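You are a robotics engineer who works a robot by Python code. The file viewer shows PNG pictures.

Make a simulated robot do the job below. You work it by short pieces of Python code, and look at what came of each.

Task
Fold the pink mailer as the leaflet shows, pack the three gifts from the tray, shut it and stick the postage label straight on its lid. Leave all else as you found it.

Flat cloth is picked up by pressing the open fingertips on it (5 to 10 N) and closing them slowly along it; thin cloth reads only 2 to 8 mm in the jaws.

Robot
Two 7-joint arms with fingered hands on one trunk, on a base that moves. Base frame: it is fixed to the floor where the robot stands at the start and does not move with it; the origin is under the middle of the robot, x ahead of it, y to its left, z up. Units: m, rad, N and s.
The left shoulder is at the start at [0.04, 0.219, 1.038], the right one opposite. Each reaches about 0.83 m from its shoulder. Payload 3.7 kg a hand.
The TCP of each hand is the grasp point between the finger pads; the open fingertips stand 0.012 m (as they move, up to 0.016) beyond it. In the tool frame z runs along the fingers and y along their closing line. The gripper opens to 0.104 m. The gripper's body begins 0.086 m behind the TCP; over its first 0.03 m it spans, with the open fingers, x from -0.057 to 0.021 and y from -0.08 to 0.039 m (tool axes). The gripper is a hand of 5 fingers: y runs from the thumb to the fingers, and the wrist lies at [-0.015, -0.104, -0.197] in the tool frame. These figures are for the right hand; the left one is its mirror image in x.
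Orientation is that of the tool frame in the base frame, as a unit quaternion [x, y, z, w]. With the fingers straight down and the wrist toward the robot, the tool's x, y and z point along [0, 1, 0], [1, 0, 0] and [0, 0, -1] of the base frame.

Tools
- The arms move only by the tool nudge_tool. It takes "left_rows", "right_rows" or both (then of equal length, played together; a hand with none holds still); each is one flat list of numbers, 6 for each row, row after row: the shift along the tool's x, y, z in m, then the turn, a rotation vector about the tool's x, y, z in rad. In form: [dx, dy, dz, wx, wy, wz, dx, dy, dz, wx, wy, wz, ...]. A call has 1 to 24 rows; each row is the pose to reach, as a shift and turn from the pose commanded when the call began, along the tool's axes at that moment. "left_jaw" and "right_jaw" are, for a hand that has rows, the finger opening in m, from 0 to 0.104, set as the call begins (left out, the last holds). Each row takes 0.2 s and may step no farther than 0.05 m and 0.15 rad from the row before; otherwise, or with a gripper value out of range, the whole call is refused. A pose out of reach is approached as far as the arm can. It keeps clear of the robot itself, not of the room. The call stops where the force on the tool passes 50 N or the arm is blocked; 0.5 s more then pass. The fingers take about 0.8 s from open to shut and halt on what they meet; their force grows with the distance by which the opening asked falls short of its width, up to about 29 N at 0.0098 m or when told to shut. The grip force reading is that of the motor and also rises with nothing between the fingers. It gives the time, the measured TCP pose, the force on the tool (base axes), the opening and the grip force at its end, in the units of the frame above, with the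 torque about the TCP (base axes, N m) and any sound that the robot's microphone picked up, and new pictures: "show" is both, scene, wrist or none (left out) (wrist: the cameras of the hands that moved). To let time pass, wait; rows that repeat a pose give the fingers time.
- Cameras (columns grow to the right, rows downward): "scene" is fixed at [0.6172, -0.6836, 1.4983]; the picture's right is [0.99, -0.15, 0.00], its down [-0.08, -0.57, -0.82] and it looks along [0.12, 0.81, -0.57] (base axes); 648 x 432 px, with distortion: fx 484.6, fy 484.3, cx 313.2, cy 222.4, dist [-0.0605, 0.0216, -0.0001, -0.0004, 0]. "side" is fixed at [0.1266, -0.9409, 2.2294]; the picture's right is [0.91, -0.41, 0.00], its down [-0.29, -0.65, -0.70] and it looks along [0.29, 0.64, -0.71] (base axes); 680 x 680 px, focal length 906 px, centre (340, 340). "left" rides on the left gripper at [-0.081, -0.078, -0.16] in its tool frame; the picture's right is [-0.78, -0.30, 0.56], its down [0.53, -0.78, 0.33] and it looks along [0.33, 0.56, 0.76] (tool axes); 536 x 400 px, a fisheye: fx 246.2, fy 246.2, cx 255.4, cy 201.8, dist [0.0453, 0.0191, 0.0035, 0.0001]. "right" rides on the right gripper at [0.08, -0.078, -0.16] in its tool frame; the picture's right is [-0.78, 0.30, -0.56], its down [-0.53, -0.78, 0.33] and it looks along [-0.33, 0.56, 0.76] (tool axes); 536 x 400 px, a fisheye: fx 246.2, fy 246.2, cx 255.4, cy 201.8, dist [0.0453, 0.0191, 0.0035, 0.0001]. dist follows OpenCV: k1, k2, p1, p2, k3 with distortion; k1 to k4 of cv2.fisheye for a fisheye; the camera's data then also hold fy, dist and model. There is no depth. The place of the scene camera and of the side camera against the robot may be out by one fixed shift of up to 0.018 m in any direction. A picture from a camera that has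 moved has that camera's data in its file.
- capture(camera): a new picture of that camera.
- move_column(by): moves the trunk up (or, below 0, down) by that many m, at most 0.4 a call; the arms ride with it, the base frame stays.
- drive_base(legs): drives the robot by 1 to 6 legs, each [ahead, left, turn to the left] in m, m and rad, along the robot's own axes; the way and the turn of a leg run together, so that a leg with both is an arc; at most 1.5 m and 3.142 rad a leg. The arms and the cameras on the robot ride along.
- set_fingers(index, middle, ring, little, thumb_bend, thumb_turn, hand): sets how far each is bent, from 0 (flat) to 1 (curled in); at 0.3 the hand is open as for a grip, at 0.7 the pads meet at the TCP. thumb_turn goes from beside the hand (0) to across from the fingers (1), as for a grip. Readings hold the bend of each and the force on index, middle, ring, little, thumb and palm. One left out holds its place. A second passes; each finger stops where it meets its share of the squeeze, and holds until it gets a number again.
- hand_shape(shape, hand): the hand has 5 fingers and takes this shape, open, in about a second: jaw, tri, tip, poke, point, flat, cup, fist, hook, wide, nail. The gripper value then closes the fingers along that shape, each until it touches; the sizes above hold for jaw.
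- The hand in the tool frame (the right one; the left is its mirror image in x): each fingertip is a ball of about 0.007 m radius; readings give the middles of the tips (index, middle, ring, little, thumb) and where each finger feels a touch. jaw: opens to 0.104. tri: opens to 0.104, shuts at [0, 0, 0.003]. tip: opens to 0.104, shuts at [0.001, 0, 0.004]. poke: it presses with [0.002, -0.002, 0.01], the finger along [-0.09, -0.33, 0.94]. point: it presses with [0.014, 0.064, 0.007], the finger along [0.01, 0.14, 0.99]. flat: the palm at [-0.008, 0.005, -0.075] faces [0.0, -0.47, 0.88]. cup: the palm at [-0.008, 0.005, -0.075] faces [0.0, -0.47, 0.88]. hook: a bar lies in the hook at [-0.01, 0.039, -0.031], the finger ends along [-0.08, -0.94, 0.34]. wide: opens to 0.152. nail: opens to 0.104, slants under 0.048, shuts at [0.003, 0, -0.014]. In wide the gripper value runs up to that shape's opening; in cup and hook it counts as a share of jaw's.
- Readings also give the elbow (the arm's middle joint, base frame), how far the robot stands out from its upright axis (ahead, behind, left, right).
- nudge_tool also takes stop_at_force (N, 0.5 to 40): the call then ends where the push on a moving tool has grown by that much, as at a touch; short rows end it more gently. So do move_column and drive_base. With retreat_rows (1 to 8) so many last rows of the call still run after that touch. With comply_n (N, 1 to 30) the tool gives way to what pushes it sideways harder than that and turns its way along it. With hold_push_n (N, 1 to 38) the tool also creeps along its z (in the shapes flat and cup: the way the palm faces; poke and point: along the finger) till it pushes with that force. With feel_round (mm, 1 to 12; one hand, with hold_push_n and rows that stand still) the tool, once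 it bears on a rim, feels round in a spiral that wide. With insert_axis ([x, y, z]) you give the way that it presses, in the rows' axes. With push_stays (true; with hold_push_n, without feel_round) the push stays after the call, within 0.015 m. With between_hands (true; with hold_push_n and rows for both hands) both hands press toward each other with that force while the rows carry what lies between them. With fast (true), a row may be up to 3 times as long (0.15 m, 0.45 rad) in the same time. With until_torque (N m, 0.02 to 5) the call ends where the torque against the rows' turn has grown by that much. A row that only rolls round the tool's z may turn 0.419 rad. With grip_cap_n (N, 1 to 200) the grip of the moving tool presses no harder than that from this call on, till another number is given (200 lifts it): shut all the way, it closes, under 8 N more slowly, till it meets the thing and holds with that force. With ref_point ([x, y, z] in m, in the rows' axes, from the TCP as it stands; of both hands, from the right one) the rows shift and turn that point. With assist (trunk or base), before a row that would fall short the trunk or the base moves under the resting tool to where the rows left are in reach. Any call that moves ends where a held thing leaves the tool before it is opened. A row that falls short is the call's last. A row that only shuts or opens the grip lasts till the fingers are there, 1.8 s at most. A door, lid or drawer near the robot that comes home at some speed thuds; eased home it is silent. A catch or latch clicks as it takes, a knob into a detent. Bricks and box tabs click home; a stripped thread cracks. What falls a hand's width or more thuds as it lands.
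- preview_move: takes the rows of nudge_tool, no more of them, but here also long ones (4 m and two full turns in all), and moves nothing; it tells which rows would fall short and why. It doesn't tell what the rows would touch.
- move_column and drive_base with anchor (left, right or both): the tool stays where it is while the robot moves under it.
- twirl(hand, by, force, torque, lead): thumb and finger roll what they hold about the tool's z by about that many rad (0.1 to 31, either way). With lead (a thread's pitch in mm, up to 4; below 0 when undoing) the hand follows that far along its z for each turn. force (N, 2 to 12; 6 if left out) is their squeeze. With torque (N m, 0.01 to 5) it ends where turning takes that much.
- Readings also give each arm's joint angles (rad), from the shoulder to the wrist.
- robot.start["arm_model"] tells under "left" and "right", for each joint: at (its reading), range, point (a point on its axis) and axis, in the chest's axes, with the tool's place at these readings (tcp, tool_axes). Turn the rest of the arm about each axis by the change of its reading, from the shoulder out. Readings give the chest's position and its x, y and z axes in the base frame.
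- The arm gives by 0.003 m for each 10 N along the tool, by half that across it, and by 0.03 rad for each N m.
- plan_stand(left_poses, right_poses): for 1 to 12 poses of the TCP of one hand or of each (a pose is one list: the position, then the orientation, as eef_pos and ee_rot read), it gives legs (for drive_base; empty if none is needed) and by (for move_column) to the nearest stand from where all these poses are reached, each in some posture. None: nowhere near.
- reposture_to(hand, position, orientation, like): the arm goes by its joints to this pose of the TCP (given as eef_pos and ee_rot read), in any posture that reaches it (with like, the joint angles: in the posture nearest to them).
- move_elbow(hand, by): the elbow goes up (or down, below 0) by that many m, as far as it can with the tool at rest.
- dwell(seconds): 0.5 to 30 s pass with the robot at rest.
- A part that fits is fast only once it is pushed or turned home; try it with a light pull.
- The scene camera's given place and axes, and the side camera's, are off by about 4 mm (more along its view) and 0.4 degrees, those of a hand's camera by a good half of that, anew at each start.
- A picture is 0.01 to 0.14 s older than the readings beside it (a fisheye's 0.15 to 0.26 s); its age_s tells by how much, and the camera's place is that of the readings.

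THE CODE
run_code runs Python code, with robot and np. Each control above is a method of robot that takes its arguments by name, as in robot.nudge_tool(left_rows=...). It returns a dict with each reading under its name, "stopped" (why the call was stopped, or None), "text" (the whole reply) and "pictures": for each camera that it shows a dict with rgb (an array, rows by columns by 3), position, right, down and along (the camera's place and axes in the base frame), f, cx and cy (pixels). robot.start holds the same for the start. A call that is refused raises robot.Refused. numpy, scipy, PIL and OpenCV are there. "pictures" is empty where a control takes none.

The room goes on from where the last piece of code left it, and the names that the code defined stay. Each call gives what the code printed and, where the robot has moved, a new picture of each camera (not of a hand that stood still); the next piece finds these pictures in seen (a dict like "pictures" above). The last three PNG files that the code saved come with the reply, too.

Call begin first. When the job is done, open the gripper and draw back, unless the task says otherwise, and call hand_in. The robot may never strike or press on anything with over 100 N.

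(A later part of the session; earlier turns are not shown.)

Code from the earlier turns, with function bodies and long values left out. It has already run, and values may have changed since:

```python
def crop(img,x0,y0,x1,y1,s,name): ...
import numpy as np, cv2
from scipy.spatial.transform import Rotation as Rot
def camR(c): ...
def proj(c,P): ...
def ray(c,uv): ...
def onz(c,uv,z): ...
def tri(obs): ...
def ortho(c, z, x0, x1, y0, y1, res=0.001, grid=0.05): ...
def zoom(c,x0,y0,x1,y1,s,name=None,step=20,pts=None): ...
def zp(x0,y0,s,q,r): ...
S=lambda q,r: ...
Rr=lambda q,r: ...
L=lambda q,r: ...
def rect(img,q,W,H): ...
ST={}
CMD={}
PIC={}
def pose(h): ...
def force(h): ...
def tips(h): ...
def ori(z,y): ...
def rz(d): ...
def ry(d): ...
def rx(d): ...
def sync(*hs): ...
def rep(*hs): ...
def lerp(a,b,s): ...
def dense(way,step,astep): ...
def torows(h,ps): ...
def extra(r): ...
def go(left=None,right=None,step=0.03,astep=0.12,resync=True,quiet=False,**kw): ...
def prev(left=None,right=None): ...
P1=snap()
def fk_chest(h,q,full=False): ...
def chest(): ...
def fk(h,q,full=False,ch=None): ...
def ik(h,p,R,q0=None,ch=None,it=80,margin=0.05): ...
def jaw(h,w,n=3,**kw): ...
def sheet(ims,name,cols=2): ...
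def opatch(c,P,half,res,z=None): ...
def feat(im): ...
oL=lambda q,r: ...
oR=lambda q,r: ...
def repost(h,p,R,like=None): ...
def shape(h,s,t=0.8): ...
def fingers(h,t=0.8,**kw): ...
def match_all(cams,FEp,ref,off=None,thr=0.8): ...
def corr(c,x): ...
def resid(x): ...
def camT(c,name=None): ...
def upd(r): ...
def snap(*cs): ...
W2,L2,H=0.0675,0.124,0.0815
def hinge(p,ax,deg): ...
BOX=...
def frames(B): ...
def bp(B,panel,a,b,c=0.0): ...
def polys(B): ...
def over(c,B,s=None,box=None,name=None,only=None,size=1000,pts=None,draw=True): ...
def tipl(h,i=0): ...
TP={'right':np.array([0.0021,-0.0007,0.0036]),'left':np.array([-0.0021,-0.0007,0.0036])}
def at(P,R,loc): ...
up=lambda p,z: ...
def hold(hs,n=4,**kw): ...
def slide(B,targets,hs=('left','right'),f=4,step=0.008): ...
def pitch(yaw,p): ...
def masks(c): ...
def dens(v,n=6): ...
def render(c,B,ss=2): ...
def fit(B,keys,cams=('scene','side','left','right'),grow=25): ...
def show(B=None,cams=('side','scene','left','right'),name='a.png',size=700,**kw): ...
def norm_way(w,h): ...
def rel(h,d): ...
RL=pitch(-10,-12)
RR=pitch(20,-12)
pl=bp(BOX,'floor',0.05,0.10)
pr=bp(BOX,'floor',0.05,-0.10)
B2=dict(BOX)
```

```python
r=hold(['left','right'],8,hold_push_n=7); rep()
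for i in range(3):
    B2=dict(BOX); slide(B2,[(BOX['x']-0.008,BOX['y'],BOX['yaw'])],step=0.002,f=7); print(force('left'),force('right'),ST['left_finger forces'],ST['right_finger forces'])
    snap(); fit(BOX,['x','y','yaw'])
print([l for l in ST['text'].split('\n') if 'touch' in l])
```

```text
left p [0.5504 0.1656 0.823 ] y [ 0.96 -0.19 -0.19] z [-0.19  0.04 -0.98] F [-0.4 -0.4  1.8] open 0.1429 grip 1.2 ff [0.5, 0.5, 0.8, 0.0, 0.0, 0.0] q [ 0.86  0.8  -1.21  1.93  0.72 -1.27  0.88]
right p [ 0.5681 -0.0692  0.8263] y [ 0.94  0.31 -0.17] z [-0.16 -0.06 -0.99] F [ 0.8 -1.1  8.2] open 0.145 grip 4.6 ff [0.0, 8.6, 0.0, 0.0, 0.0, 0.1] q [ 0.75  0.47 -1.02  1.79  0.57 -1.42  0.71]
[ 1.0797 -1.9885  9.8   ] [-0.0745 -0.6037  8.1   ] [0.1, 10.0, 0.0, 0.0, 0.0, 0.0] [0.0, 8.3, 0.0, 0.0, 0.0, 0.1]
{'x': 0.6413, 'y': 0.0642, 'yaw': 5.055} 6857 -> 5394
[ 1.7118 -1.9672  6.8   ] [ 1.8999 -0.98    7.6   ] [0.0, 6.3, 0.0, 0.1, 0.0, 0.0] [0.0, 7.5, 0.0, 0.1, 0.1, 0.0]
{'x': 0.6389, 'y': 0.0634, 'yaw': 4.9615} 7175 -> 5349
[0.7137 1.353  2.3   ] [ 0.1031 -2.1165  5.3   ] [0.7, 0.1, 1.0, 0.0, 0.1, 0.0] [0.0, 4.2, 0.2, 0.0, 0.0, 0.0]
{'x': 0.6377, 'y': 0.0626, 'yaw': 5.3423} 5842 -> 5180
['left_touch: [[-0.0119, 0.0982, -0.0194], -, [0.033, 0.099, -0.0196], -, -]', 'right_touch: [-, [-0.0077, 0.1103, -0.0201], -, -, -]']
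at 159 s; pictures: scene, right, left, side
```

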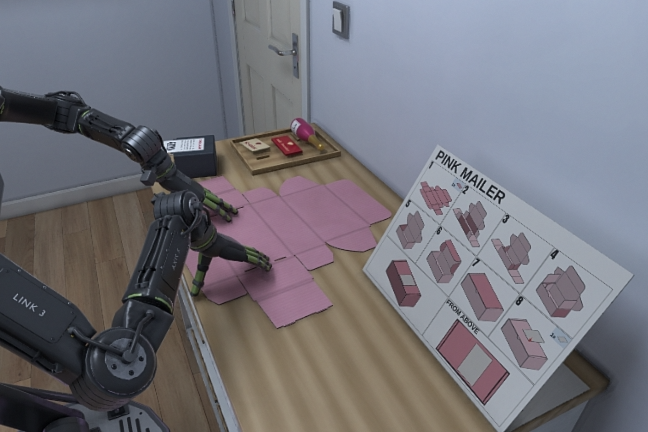

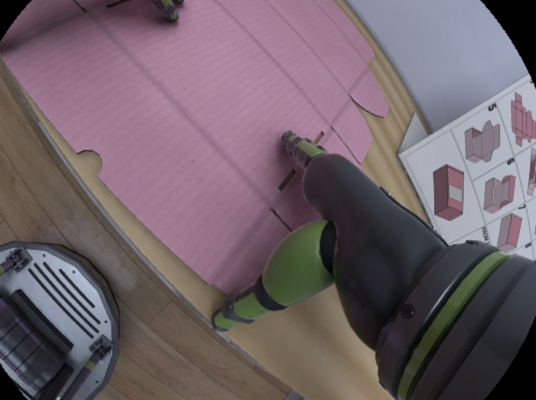

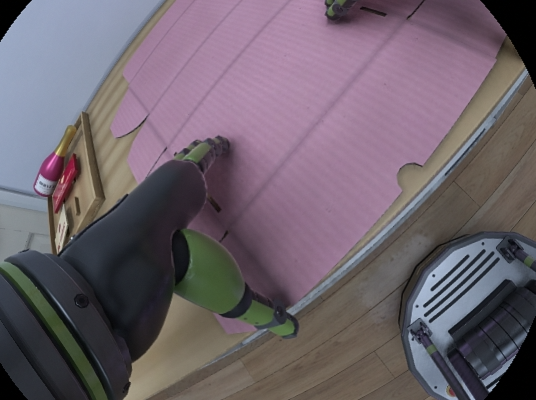

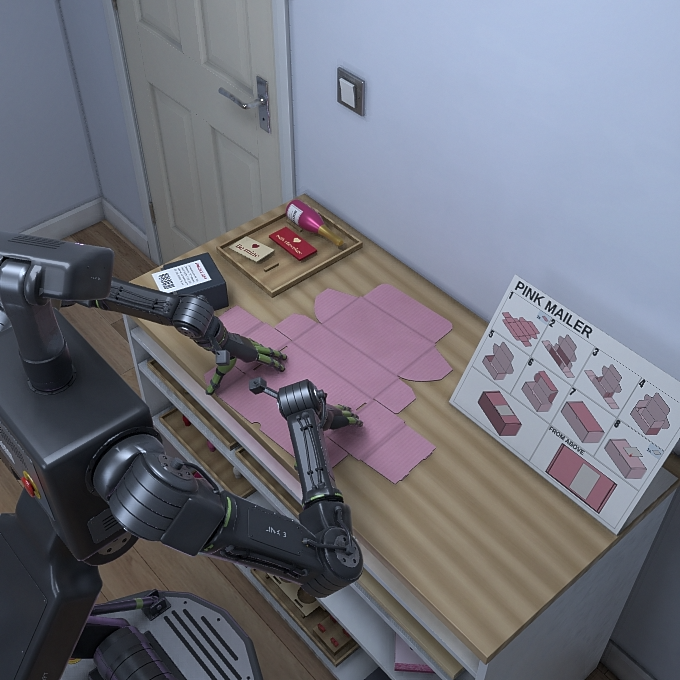

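```python
sync(); go(left=rel('left',[0,0,0.10]),right=rel('right',[0,0,0.10]),quiet=True)
shape('left','poke',0); shape('right','nail',1.0); jaw('right',0.045,6); print(ST['right_fingertips'],ST['right_bend'])
fingers('right',1.2,thumb_bend=0.0,thumb_turn=0.3); print(ST['right_fingertips'],ST['right_bend'],ST['right_shape'])
RL=pitch(-40,0); pl=bp(BOX,'floor',0.0,0.05)
RR=pitch(5,0); pr=bp(BOX,'floor',0.085,-0.255)
go(left=[at(up(pl,0.92),RL,TP['left']),at(up(pl,0.838),RL,TP['left'])],right=[at(up(pr,0.92),RR,tipl('right')),at(up(pr,0.85),RR,tipl('right'))],quiet=True)
r=hold('left',8,hold_push_n=8,push_stays=True); rep(); print(tips('right'))
snap(); sheet([zoom(PIC['scene'],230,200,400,340,4),zoom(PIC['right'],150,100,350,300,3)],'a.png')
```

```text
[[0.0005, 0.0298, -0.0134], [-0.0075, -0.0039, -0.0468], [-0.0251, -0.0077, -0.0565], [-0.0355, -0.0085, -0.0625], [0.001, -0.0313, -0.014]] [0.62, 0.93, 0.95, 0.96, 0.4, 1.0]
[[0.0005, 0.0298, -0.0134], [-0.0075, -0.0039, -0.0468], [-0.0251, -0.0077, -0.0565], [-0.0355, -0.0085, -0.0625], [0.059, -0.0742, -0.0216]] [0.62, 0.93, 0.95, 0.96, 0.08, 0.58] fingers
left p [0.6336 0.1163 0.8343] y [ 0.76 -0.65  0.  ] z [ 0. -0. -1.] F [1. 0. 9.] open 0.0 grip 0.0 ff [8.7, 0.0, 0.1, 0.1, 0.0, 0.0] q [ 0.91  0.67 -1.15  1.61  0.96 -0.93  0.17]
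right p [ 0.7134 -0.184   0.8371] y [ 1.    0.09 -0.  ] z [-0.  0. -1.] F [-0.3 -0.   0.1] open 0.1207 grip 0.1 ff [0.1, 0.1, 0.1, 0.1, 0.0, 0.0] q [ 0.82  0.51 -0.85  1.39  0.56 -1.14  0.56]
[[ 0.7431 -0.1809  0.8504]
 [ 0.7103 -0.1918  0.8839]
 [ 0.7081 -0.2097  0.8936]
 [ 0.7083 -0.2201  0.8996]
 [ 0.6405 -0.0997  0.8889]]
at 174 s; pictures: scene, right, left, side, a.png
```

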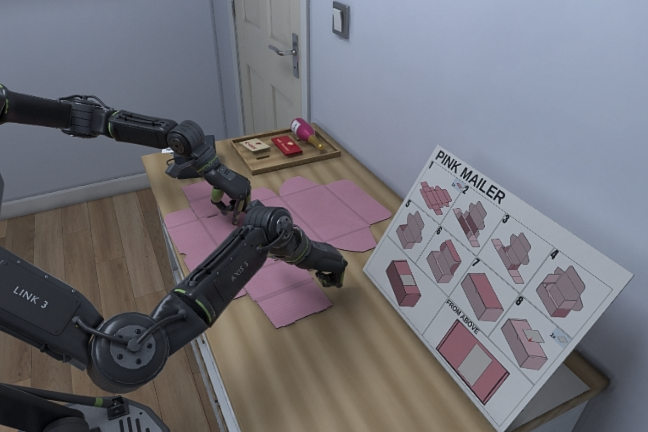

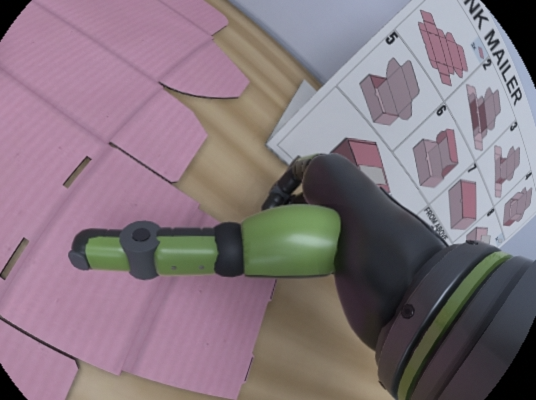

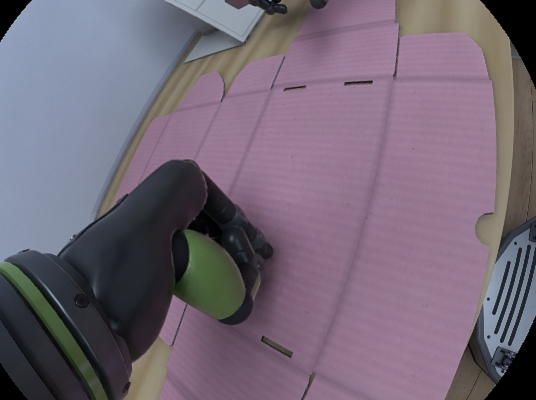

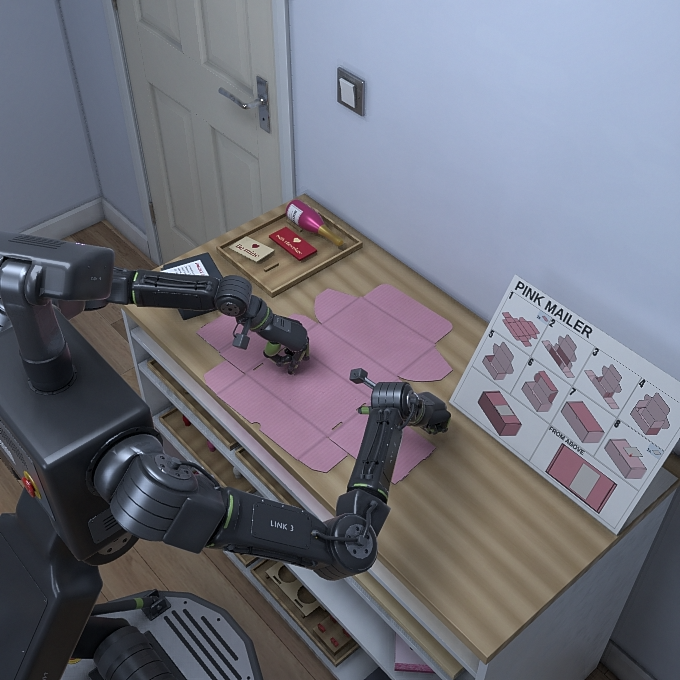

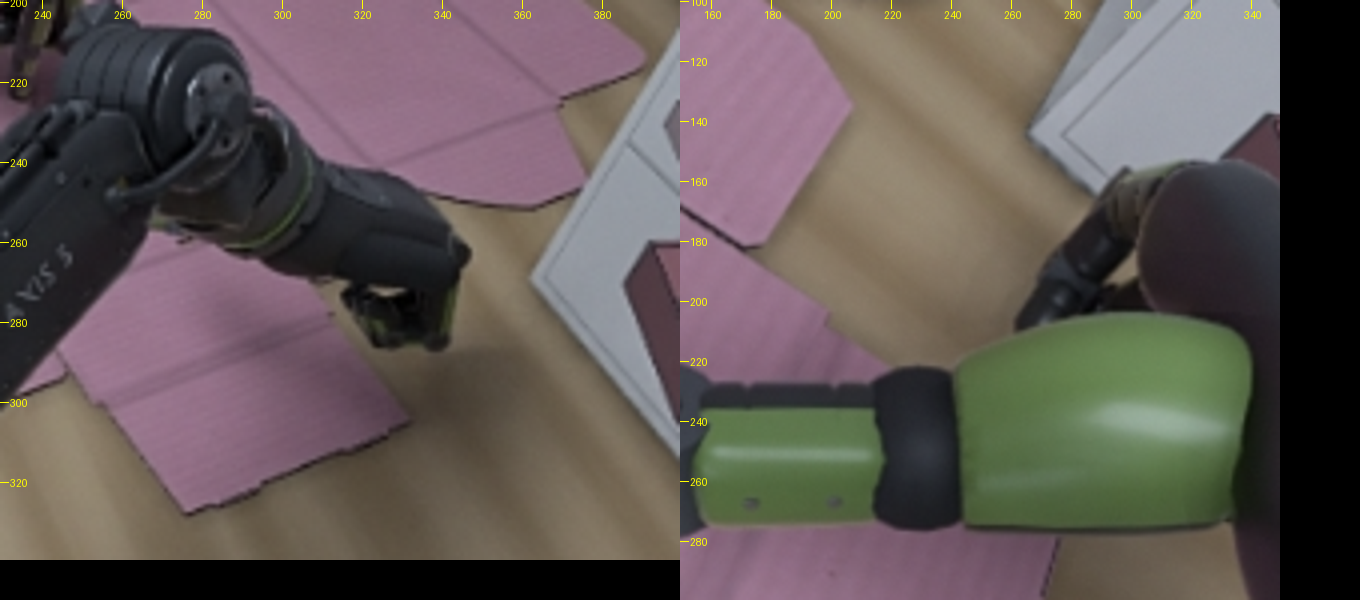

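```python
def touchinfo(h): 
    p,R=pose(h); T=ST.get(h+'_touch'); 
    print(h,'F',force(h).round(1),'ff',ST[h+'_finger forces'],'tip',tips(h)[0],'touch',[l for l in ST['text'].split('\n') if l.startswith(h+'_touch')])
go(right=rel('right',[0,0,-0.03]),step=0.0015,stop_at_force=2.0,quiet=True); touchinfo('right')
hold('right',5,hold_push_n=3); touchinfo('right'); sync('right')
for i in range(4):
    go(right=rel('right',[-0.007,-0.0006,0]),step=0.002,hold_push_n=3,quiet=True); sync('right'); touchinfo('right')
snap(); sheet([zoom(PIC['scene'],230,200,400,340,4),zoom(PIC['right'],150,100,350,300,3)],'a.png'); rep('left')
```

```text
STOPPED: stopped in row 19 (right hand): the force on the tool changed by as much as was asked; the commanded pose now lies on the row's line, as far along as the tool got | right joints allow a turn about the tool's z of: [1.571, -1.222] | stops so far: 2, the hardest at 54 N | stopped in row 19 (right hand): the force on the tool changed by as much as was asked; the commanded pose now lies on the row's line, as far along as the tool got
right F [-0.6 -1.   1.6] ff [1.4, 0.0, 0.0, 0.0, 0.0, 0.1] tip [ 0.7458 -0.1843  0.8269] touch ['right_touch: [[0.0051, 0.0261, -0.0074], -, -, -, -]']
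right F [1.  0.1 3.1] ff [2.9, 0.0, 0.0, 0.0, 0.1, 0.1] tip [ 0.7459 -0.1841  0.8268] touch ['right_touch: [[0.0051, 0.0256, -0.0071], -, -, -, -]']
right F [1.4 0.6 3.2] ff [2.7, 0.0, 0.1, 0.0, 0.1, 0.0] tip [ 0.7392 -0.1851  0.8274] touch ['right_touch: [[0.005, 0.0266, -0.007], -, -, -, -]']
right F [1.  0.2 2.5] ff [3.1, 0.0, 0.1, 0.0, 0.1, 0.1] tip [ 0.7327 -0.1839  0.8276] touch ['right_touch: [[0.0051, 0.0275, -0.0067], -, -, -, -]']
right F [1.5 0.9 2.7] ff [3.0, 0.0, 0.0, 0.1, 0.1, 0.1] tip [ 0.7282 -0.1857  0.8264] touch ['right_touch: [[0.0037, 0.0269, -0.0065], -, -, -, -]']
right F [3.  0.  3.3] ff [4.1, 0.0, 0.0, 0.0, 0.0, 0.1] tip [ 0.7216 -0.1864  0.8273] touch ['right_touch: [[0.0012, 0.0282, -0.0088], -, -, -, -]']
left p [0.6339 0.1152 0.8337] y [ 0.76 -0.65  0.  ] z [ 0. -0. -1.] F [-1.4  0.5 10.1] open 0.0 grip 0.1 ff [8.9, 0.0, 0.0, 0.0, 0.0, 0.0] q [ 0.91  0.67 -1.15  1.61  0.97 -0.93  0.17]
at 184 s; pictures: scene, right, side, a.png
```

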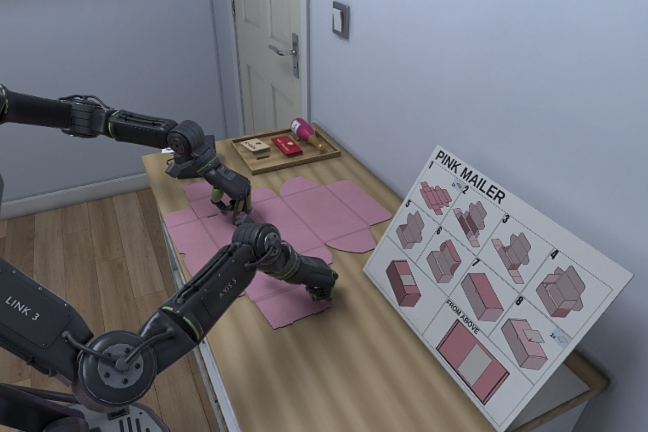

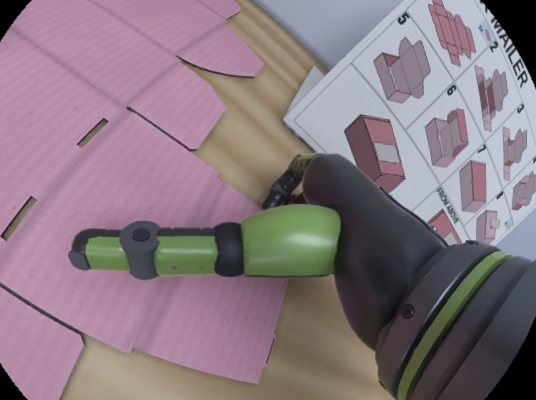

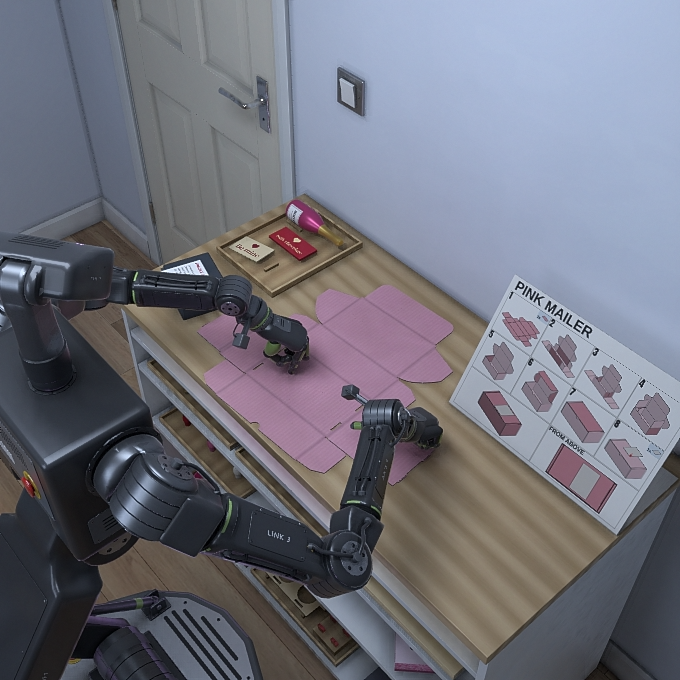

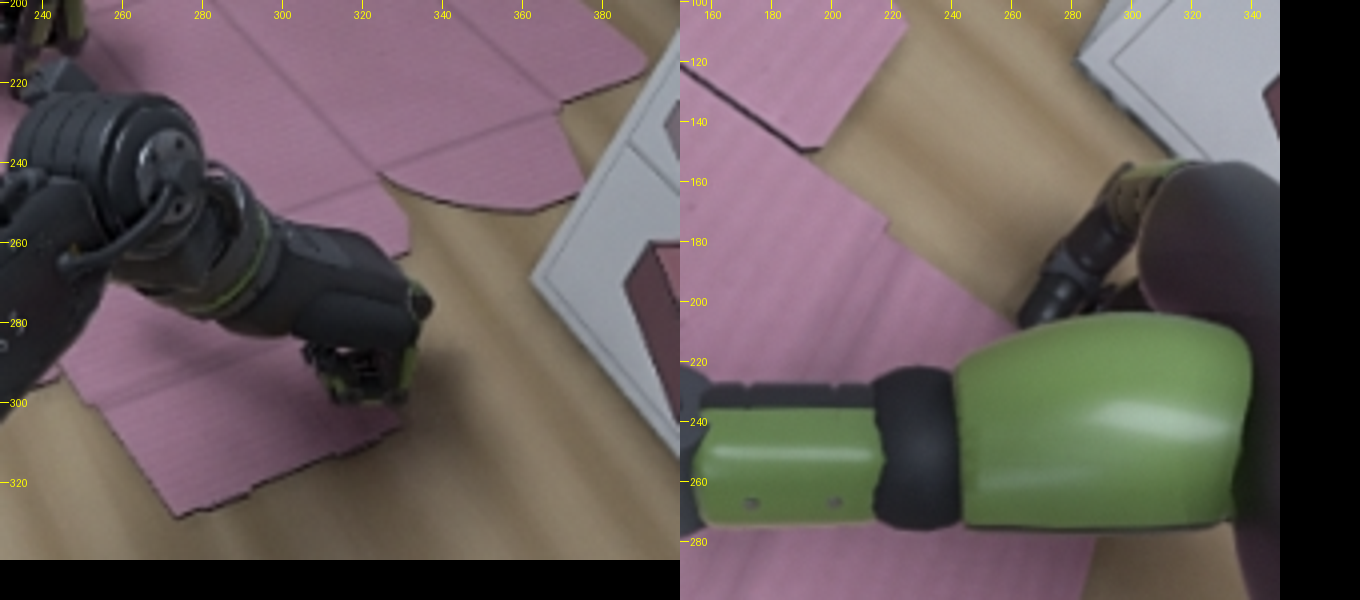

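```python
sync(); go(left=rel('left',[0,0,0.08]),right=rel('right',[0.004,0,0.09]),quiet=True)
shape('right','poke',1.2); snap(); fit(BOX,['x','y','yaw'])
RL=pitch(-15,0); RR=pitch(20,0)
pl=bp(BOX,'floor',0.081,0.196); pr=bp(BOX,'floor',0.081,-0.196); print(pl,pr)
go(left=[at(up(pl,0.90),RL,TP['left']),at(up(pl,0.837),RL,TP['left'])],right=[at(up(pr,0.90),RR,TP['right']),at(up(pr,0.837),RR,TP['right'])],quiet=True)
go(left=at(up(pl,0.828),RL,TP['left']),right=at(up(pr,0.828),RR,TP['right']),step=0.003,quiet=True); touchinfo('left'); touchinfo('right')
snap(); show(cams=('left','right'))
```

```text
{'x': 0.6367, 'y': 0.0621, 'yaw': 4.2408} 8276 -> 4922
[0.7029 0.2635 0.821 ] [ 0.7319 -0.1274  0.821 ]
left F [-0.3  0.8  1.3] ff [0.4, 0.0, 0.0, 0.1, 0.0, 0.0] tip [0.7036 0.2638 0.8292] touch ['left_touch: [[-0.0053, 0.0038, 0.0115], -, -, -, -]']
right F [ 0.8 -0.2  0.1] ff [0.0, 0.1, 0.1, 0.1, 0.0, 0.1] tip [ 0.7303 -0.1276  0.8282] touch []
at 193 s; pictures: scene, right, left, side, a.png
```

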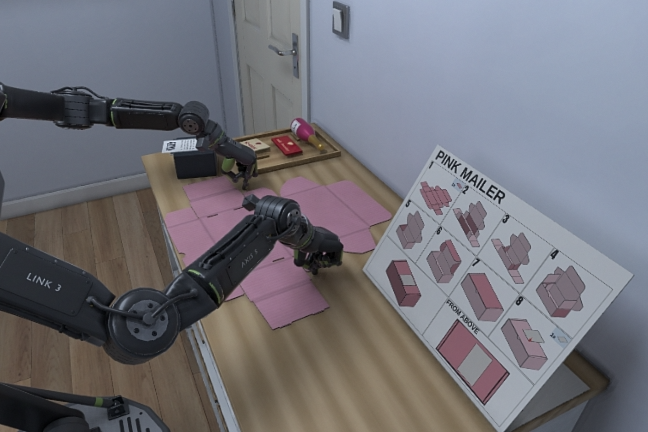

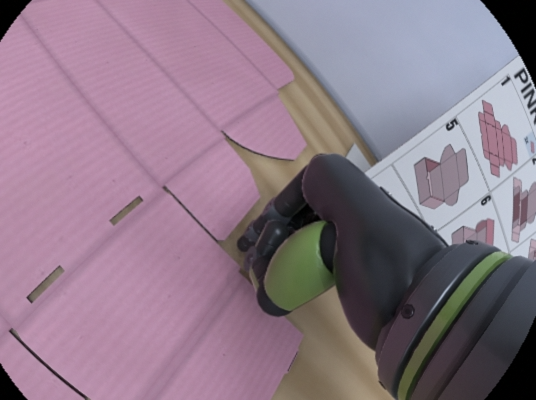

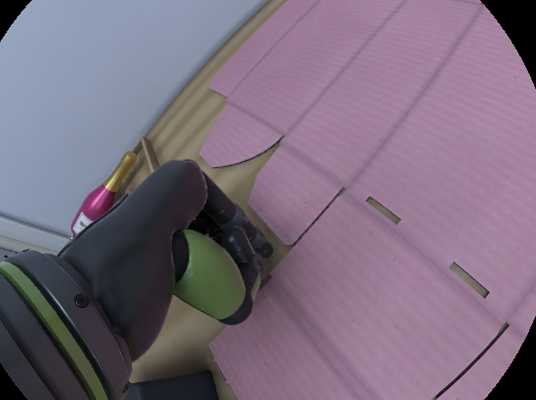

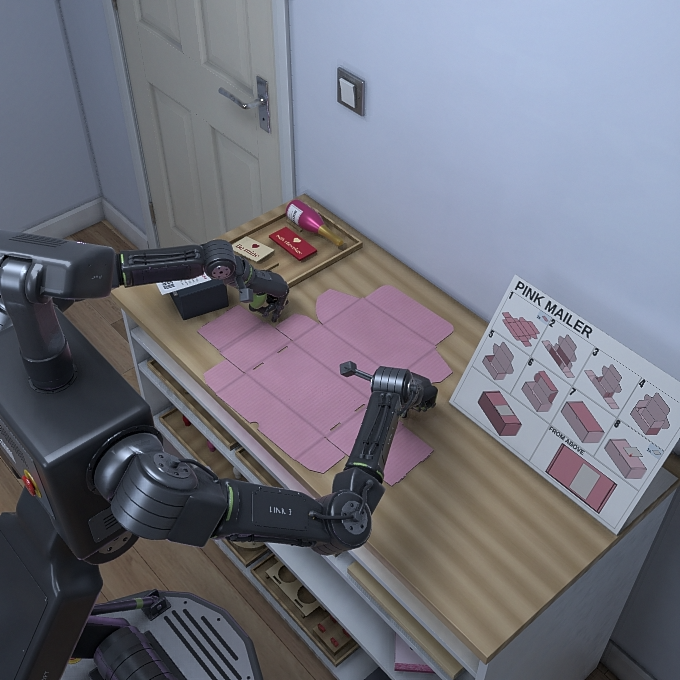

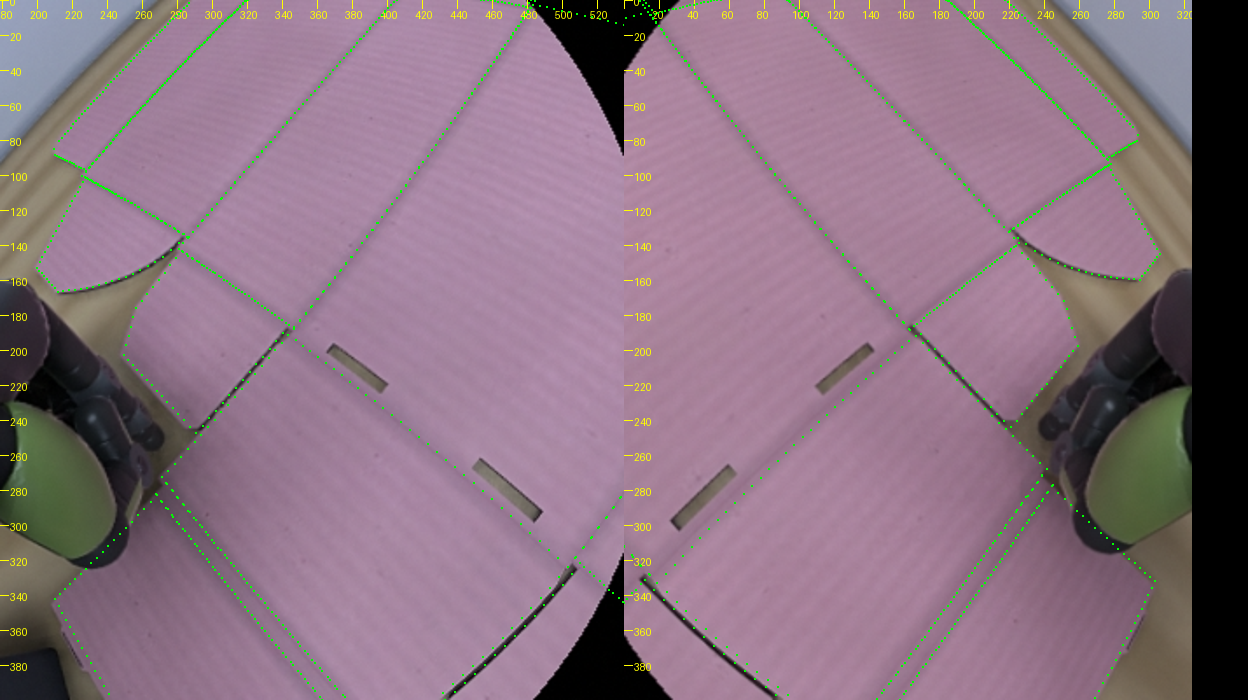

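```python
wl=[];wr=[]
for t in [(BOX['x'],BOX['y'],BOX['yaw']),(0.58,0.052,2),(0.53,0.01,0),(0.515,-0.03,0),(0.51,-0.03,0)]:
    B2=dict(BOX,x=t[0],y=t[1],yaw=t[2])
    wl.append(at(up(bp(B2,'floor',0.073,0.189),0.8292),RL,TP['left'])); wr.append(at(up(bp(B2,'floor',0.073,-0.191),0.8285),RR,TP['right']))
go(left=wl,right=wr,step=0.006,quiet=True); touchinfo('left'); touchinfo('right')
sync(); go(left=[rel('left',[0.005,0.005,0.003]),rel('left',[0.005,0.005,0.12])],right=[rel('right',[0.005,-0.005,0.003]),rel('right',[0.005,-0.005,0.12])],quiet=True)
BOX.update(x=0.51,y=-0.03,yaw=0); snap(); fit(BOX,['x','y','yaw']); show()
```

```text
left F [ 1.  -0.4  1.3] ff [1.8, 0.0, 0.1, 0.0, 0.0, 0.1] tip [0.5832 0.1597 0.831 ] touch ['left_touch: [[-0.0052, 0.0031, 0.0113], -, -, -, -]']
right F [ 0.7 -1.2  2.8] ff [3.3, 0.0, 0.0, 0.1, 0.1, 0.0] tip [ 0.5867 -0.22    0.8303] touch ['right_touch: [[0.0057, 0.004, 0.0109], -, -, -, -]']
{'x': 0.6225, 'y': 0.033, 'yaw': 3.1842} 99144 -> 4320
at 204 s; pictures: scene, right, left, side, a.png
```

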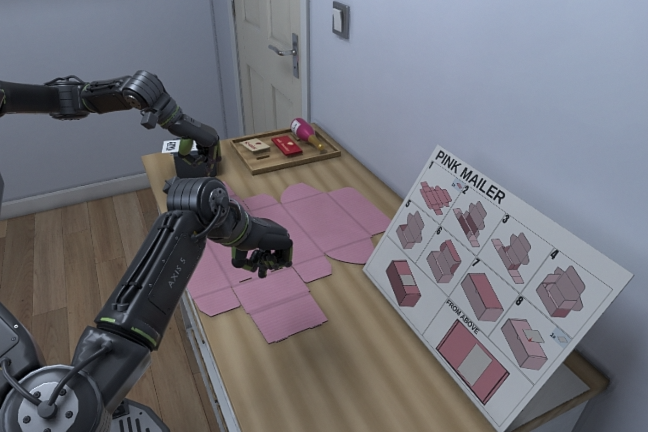

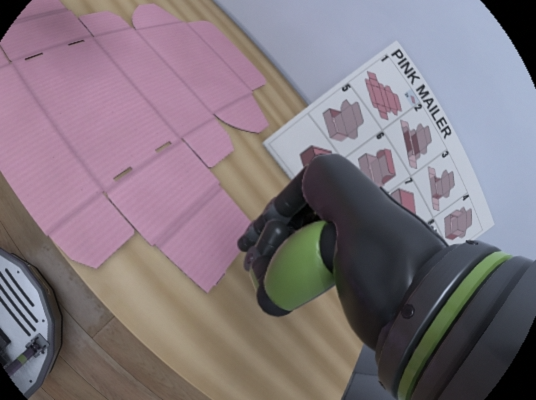

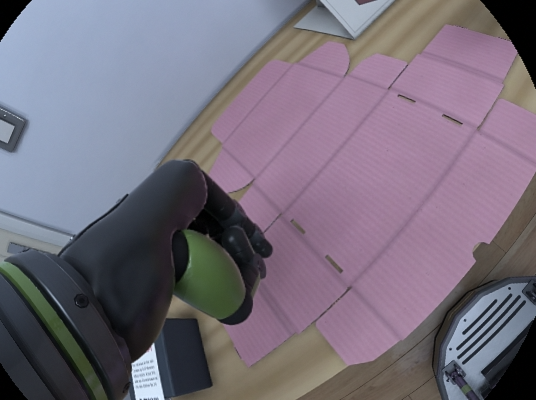

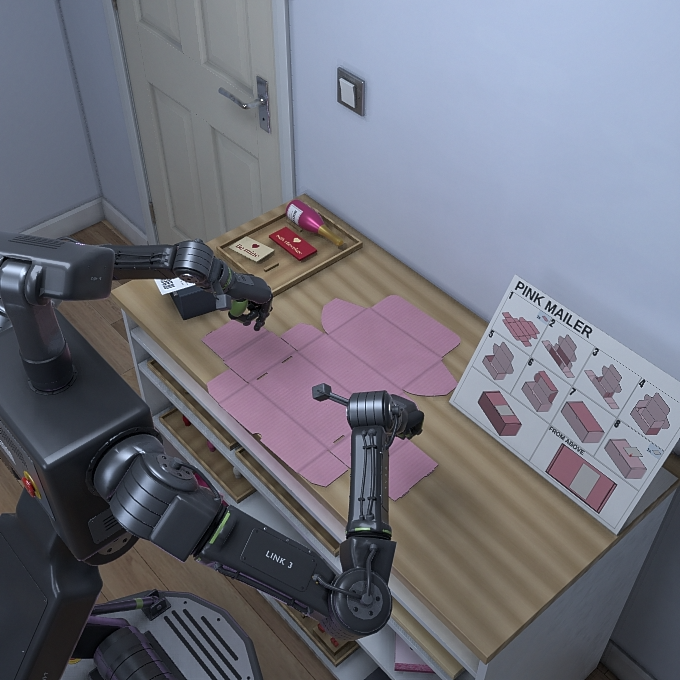

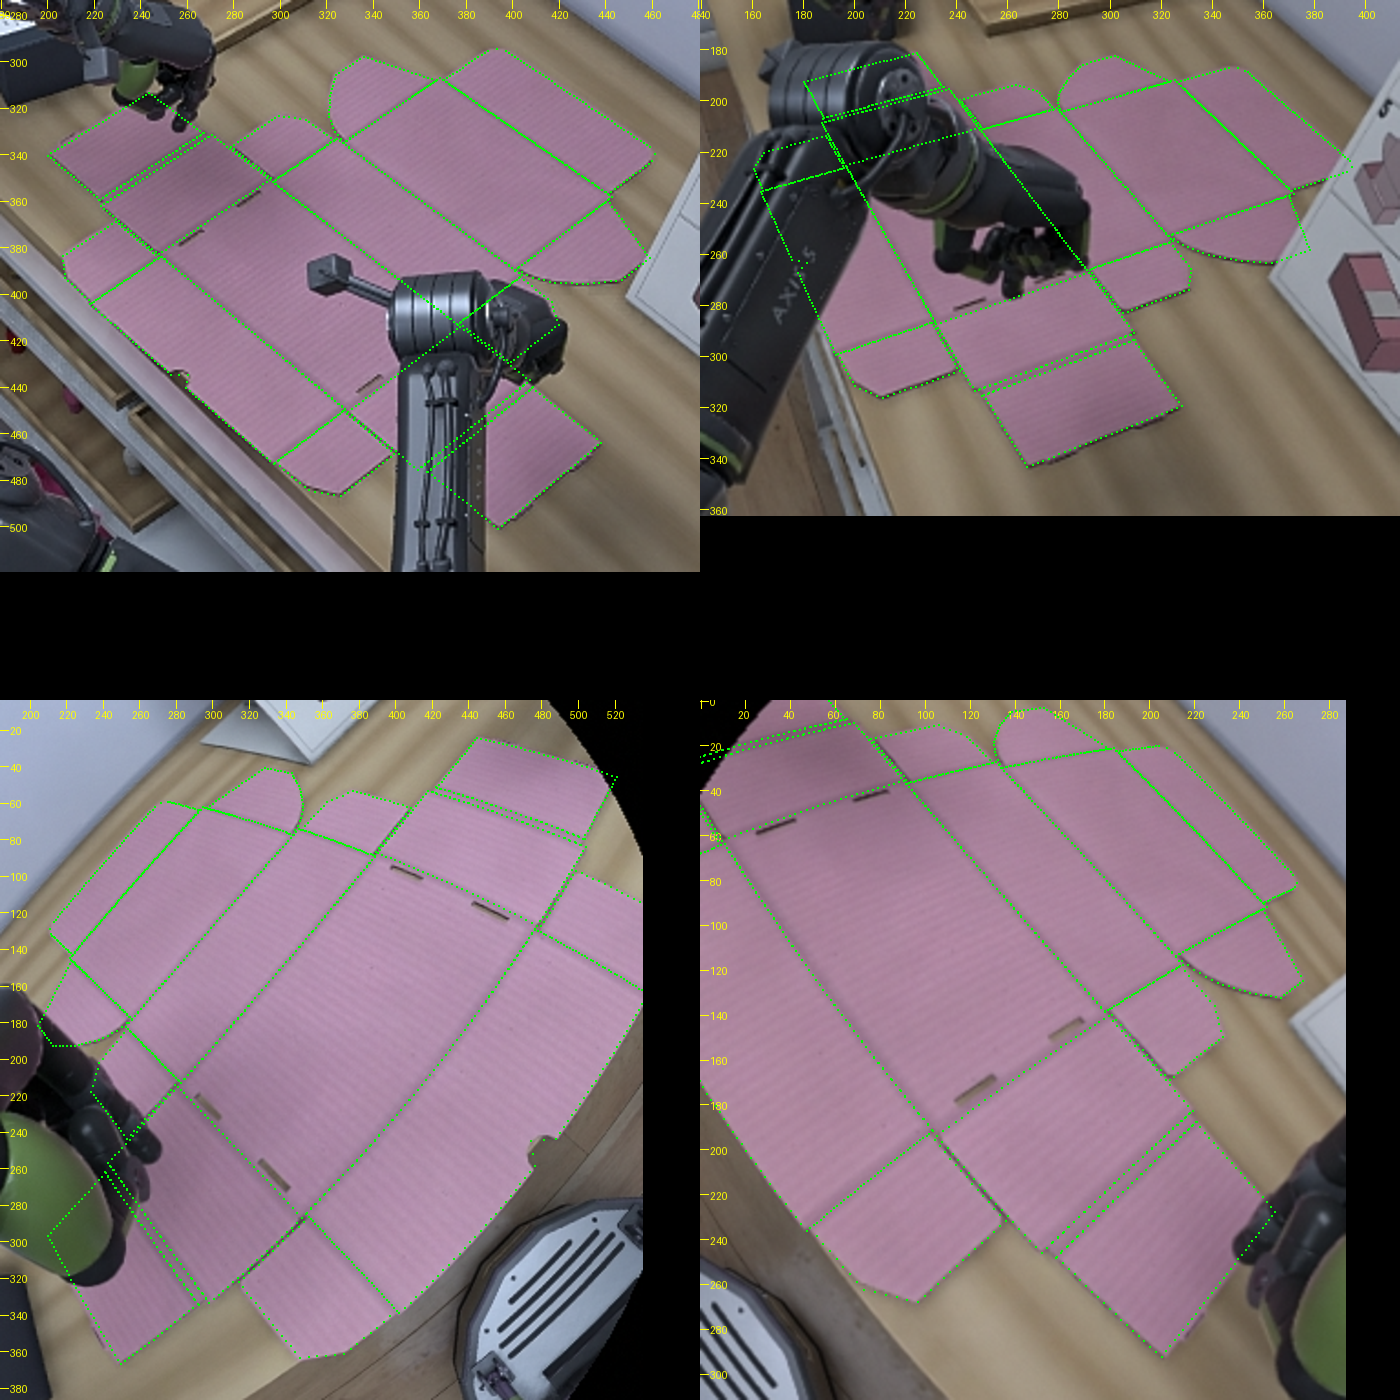

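```python
for h in ('left','right'): shape(h,'nail',0)
upd(robot.nudge_tool(left_rows=[0.0]*36,right_rows=[0.0]*36,left_jaw=0.045,right_jaw=0.045))
for h in ('left','right'): fingers(h,0,thumb_bend=0.0,thumb_turn=0.3)
upd(robot.dwell(seconds=1.0)); print(ST['left_fingertips'],ST['right_fingertips'])
TN={h:tipl(h) for h in ('left','right')}
RL=pitch(-10,0); RR=pitch(10,0)
pl=bp(BOX,'floor',0.082,0.197); pr=bp(BOX,'floor',0.082,-0.197); print(pl,pr)
go(left=[at(up(pl,0.90),RL,TN['left']),at(up(pl,0.835),RL,TN['left'])],right=[at(up(pr,0.90),RR,TN['right']),at(up(pr,0.835),RR,TN['right'])],quiet=True)
hold(['left','right'],8,hold_push_n=3); touchinfo('left'); touchinfo('right'); sync()
def pull(ts,bl=0.190,br=-0.192):
    sync(); wl=[];wr=[]; zl=tips('left')[0][2]; zr=tips('right')[0][2]
    for t in ts:
        B2=dict(BOX,x=t[0],y=t[1],yaw=t[2])
        wl.append(at(up(bp(B2,'floor',0.0735,bl),zl),CMD['left'][1],tipl('left'))); wr.append(at(up(bp(B2,'floor',0.0735,br),zr),CMD['right'][1],tipl('right')))
    go(left=wl,right=wr,step=0.005,quiet=True,hold_push_n=3); touchinfo('left'); touchinfo('right'); BOX.update(x=t[0],y=t[1],yaw=t[2]); snap(); fit(BOX,['x','y','yaw'])
pull([(BOX['x'],BOX['y'],BOX['yaw']),(0.58,0.03,1)])
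```

```text
[[-0.0009, 0.0299, -0.0148], [0.0092, -0.0038, -0.0468], [0.025, -0.0067, -0.0544], [0.0361, -0.0081, -0.0616], [-0.0925, -0.0618, -0.0513]] [[0.0007, 0.0302, -0.014], [-0.0093, -0.0038, -0.0469], [-0.0249, -0.0072, -0.0546], [-0.036, -0.0083, -0.061], [0.0582, -0.0729, -0.0192]]
[0.6935 0.2343 0.821 ] [ 0.7153 -0.1591  0.821 ]
left F [-0.7  0.3 -0.1] ff [0.0, 0.0, 0.0, 0.1, 0.0, 0.1] tip [0.6958 0.2309 0.8316] touch []
right F [-0.5 -0.4  2.7] ff [2.8, 0.1, 0.0, 0.0, 0.0, 0.0] tip [ 0.7156 -0.1583  0.8268] touch ['right_touch: [[0.0056, 0.026, -0.0068], -, -, -, -]']
left F [1.9 0.1 3. ] ff [3.3, 0.0, 0.0, 0.0, 0.1, 0.1] tip [0.6507 0.2198 0.8292] touch ['left_touch: [[-0.0042, 0.0273, -0.0069], -, -, -, -]']
right F [1.8 0.4 3.4] ff [3.0, 0.0, 0.0, 0.0, 0.0, 0.0] tip [ 0.6584 -0.1608  0.8274] touch ['right_touch: [[0.0039, 0.0271, -0.0072], -, -, -, -]']
{'x': 0.5801, 'y': 0.0309, 'yaw': 1.3734} 9324 -> 8368
at 220 s; pictures: scene, right, left, side
```

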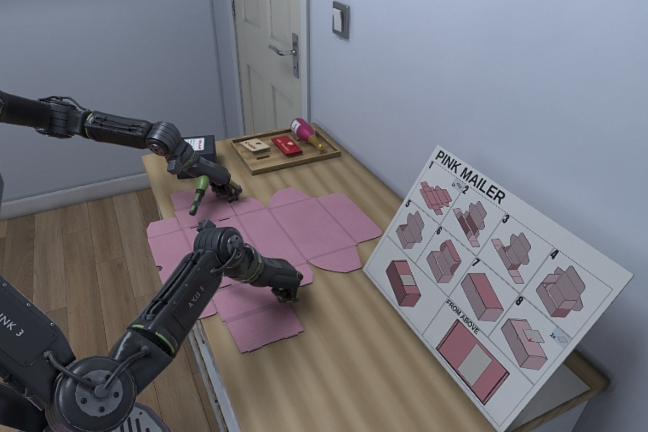

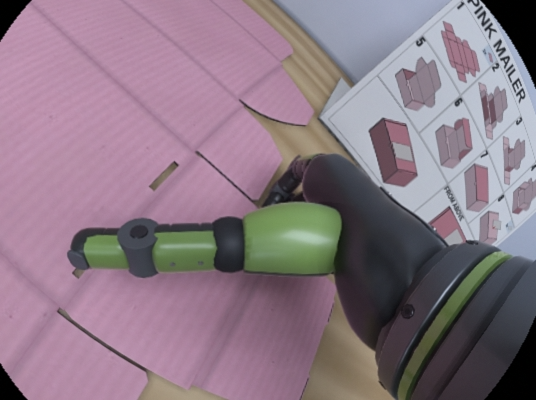

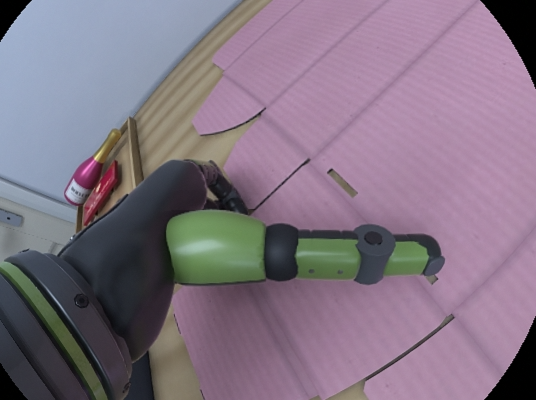

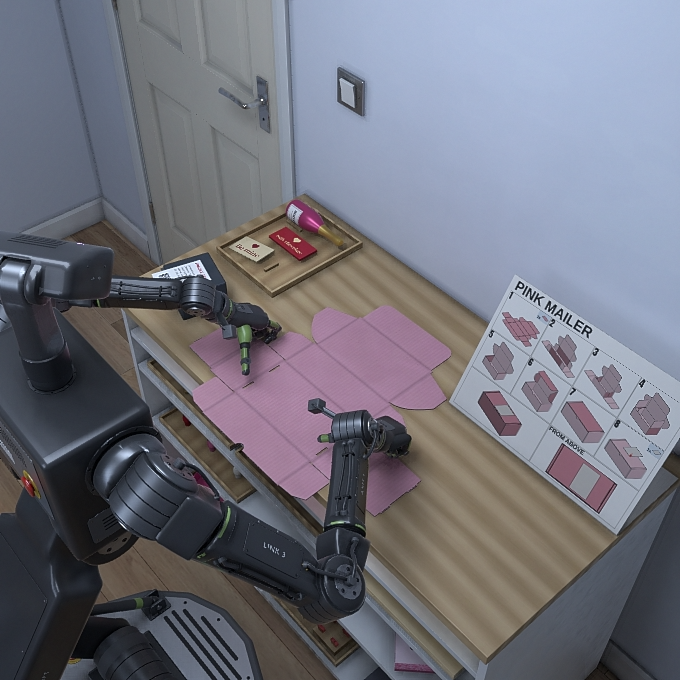

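```python
pull([(0.535,0.0,0),(0.515,-0.025,0),(0.508,-0.025,0)])
sync(); go(left=[rel('left',[0.008,0.005,0.004]),rel('left',[0.008,0.005,0.12])],right=[rel('right',[0.008,-0.005,0.004]),rel('right',[0.008,-0.005,0.12])],quiet=True)
snap(); fit(BOX,['x','y','yaw']); show(cams=('side','scene'))
```

```text
left F [1.4 0.  3.1] ff [3.9, 0.0, 0.0, 0.1, 0.1, 0.1] tip [0.5826 0.1665 0.8295] touch ['left_touch: [[-0.0046, 0.0275, -0.0073], -, -, -, -]']
right F [0.7 0.2 2.6] ff [2.9, 0.1, 0.0, 0.1, 0.0, 0.1] tip [ 0.58   -0.2177  0.8286] touch ['right_touch: [[0.0037, 0.0272, -0.007], -, -, -, -]']
{'x': 0.5077, 'y': -0.0209, 'yaw': -0.0451} 9246 -> 7528
{'x': 0.5082, 'y': -0.02, 'yaw': -0.1594} 4769 -> 4615
at 227 s; pictures: scene, right, left, side, a.png
```

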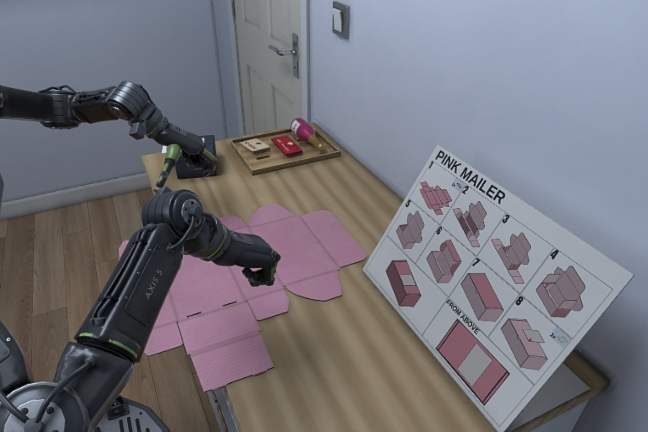

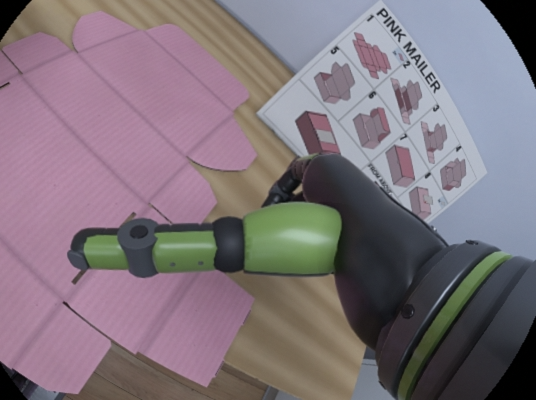

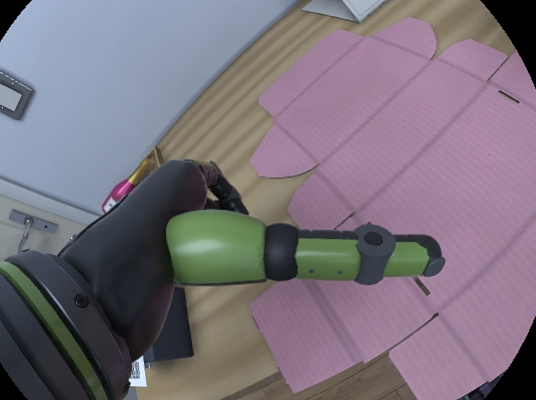

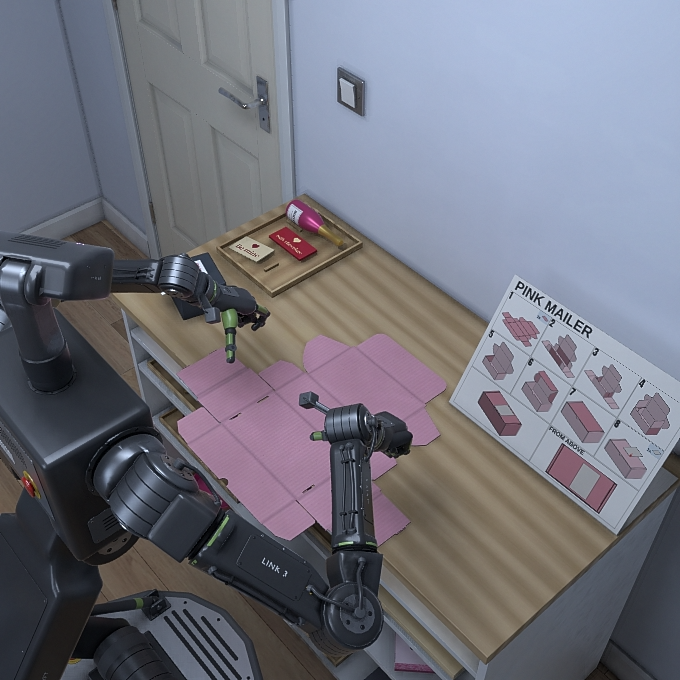

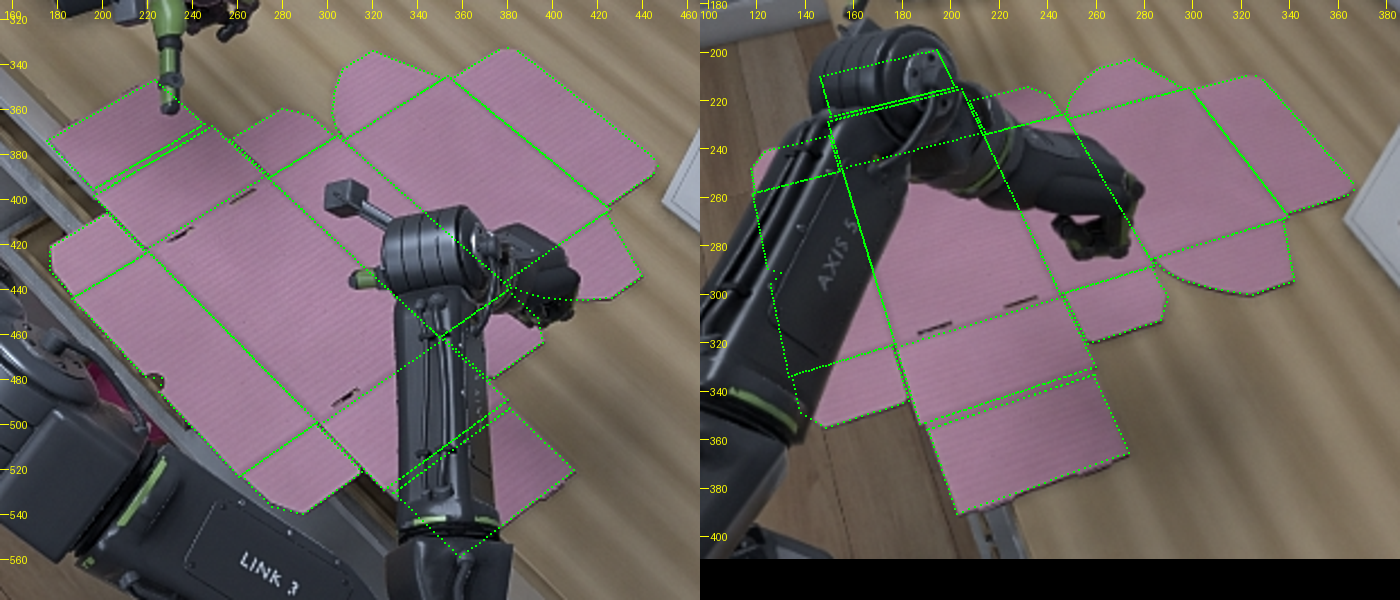

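```python
r=upd(robot.drive_base(legs=[[-0.10,-0.015,0]])); print(r['robot x, y, heading']); sync()
shape('left','poke',0); shape('right','flat',1.5); print(ST['right_fingertips'])
TF={'right':tipl('right',1)}
def chk(h,ways,q=None):
    q=np.array(ST[h+'_joint angles']) if q is None else q
    for p,R in norm_way(ways,h):
        q,e,pts=ik(h,p,R,q); print(h,'err %.4f'%e,'q',q.round(2),'elbow',pts[3].round(2),'wrist',pts[5].round(2))
def wallpt(B,panel,r,b,ang,off=0.0085):
    a={'front':-W2-r,'back':W2+r}[panel]; return bp(dict(B,**{panel:ang}),panel,a,b,-off)
RR=pitch(30,28); RL=pitch(-65,0)
chk('right',[at(wallpt(BOX,'front',0.06,0.02,a),RR,TF['right']) for a in (-15,45,90,130)])
chk('left',[at(up(bp(BOX,'floor',0.04,0.02),0.83),RL,TP['left'])])
rep()
```

```text
[0.0031, -0.0127, 0.287]
[[0.0124, 0.0962, -0.0232], [-0.0113, 0.1066, -0.0191], [-0.0313, 0.0969, -0.0246], [-0.0536, 0.075, -0.0364], [0.0401, 0.0571, -0.0461]]
right err 0.0000 q [-0.22  0.51 -0.92  1.98 -0.8  -0.55  1.06] elbow [-0.   -0.38  0.91] wrist [ 0.15 -0.14  0.86]
right err 0.0000 q [-0.13  0.57 -0.98  2.18 -0.61 -0.73  0.91] elbow [ 0.02 -0.4   0.92] wrist [ 0.16 -0.14  0.92]
right err 0.0001 q [ 0.02  0.57 -0.97  2.2  -0.43 -0.8   0.84] elbow [ 0.06 -0.4   0.92] wrist [ 0.2  -0.14  0.94]
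right err 0.0001 q [ 0.12  0.55 -0.96  2.08 -0.33 -0.75  0.84] elbow [ 0.09 -0.39  0.92] wrist [ 0.24 -0.14  0.93]
left err 0.0001 q [ 1.    0.37 -1.16  1.28  1.26 -0.98 -0.41] elbow [0.3  0.3  1.04] wrist [0.52 0.1  1.03]
left p [0.4603 0.1626 0.9314] y [ 0.98 -0.18 -0.  ] z [-0. -0. -1.] F [-0.2 -0.9  0.2] open 0.0001 grip 0.0 ff [0.0, 0.0, 0.0, 0.0, 0.1, 0.0] q [ 0.8   0.87 -0.89  2.16  0.71 -1.44  0.86]
right p [ 0.4619 -0.2433  0.9328] y [ 0.98  0.18 -0.  ] z [-0.  0. -1.] F [0.4 0.4 0. ] open 0.0961 grip 0.1 ff [0.0, 0.1, 0.0, 0.0, 0.1, 0.0] q [ 0.64  0.95 -0.66  2.14  0.77 -1.39  0.69]
at 233 s; pictures: scene, right, left, side
```

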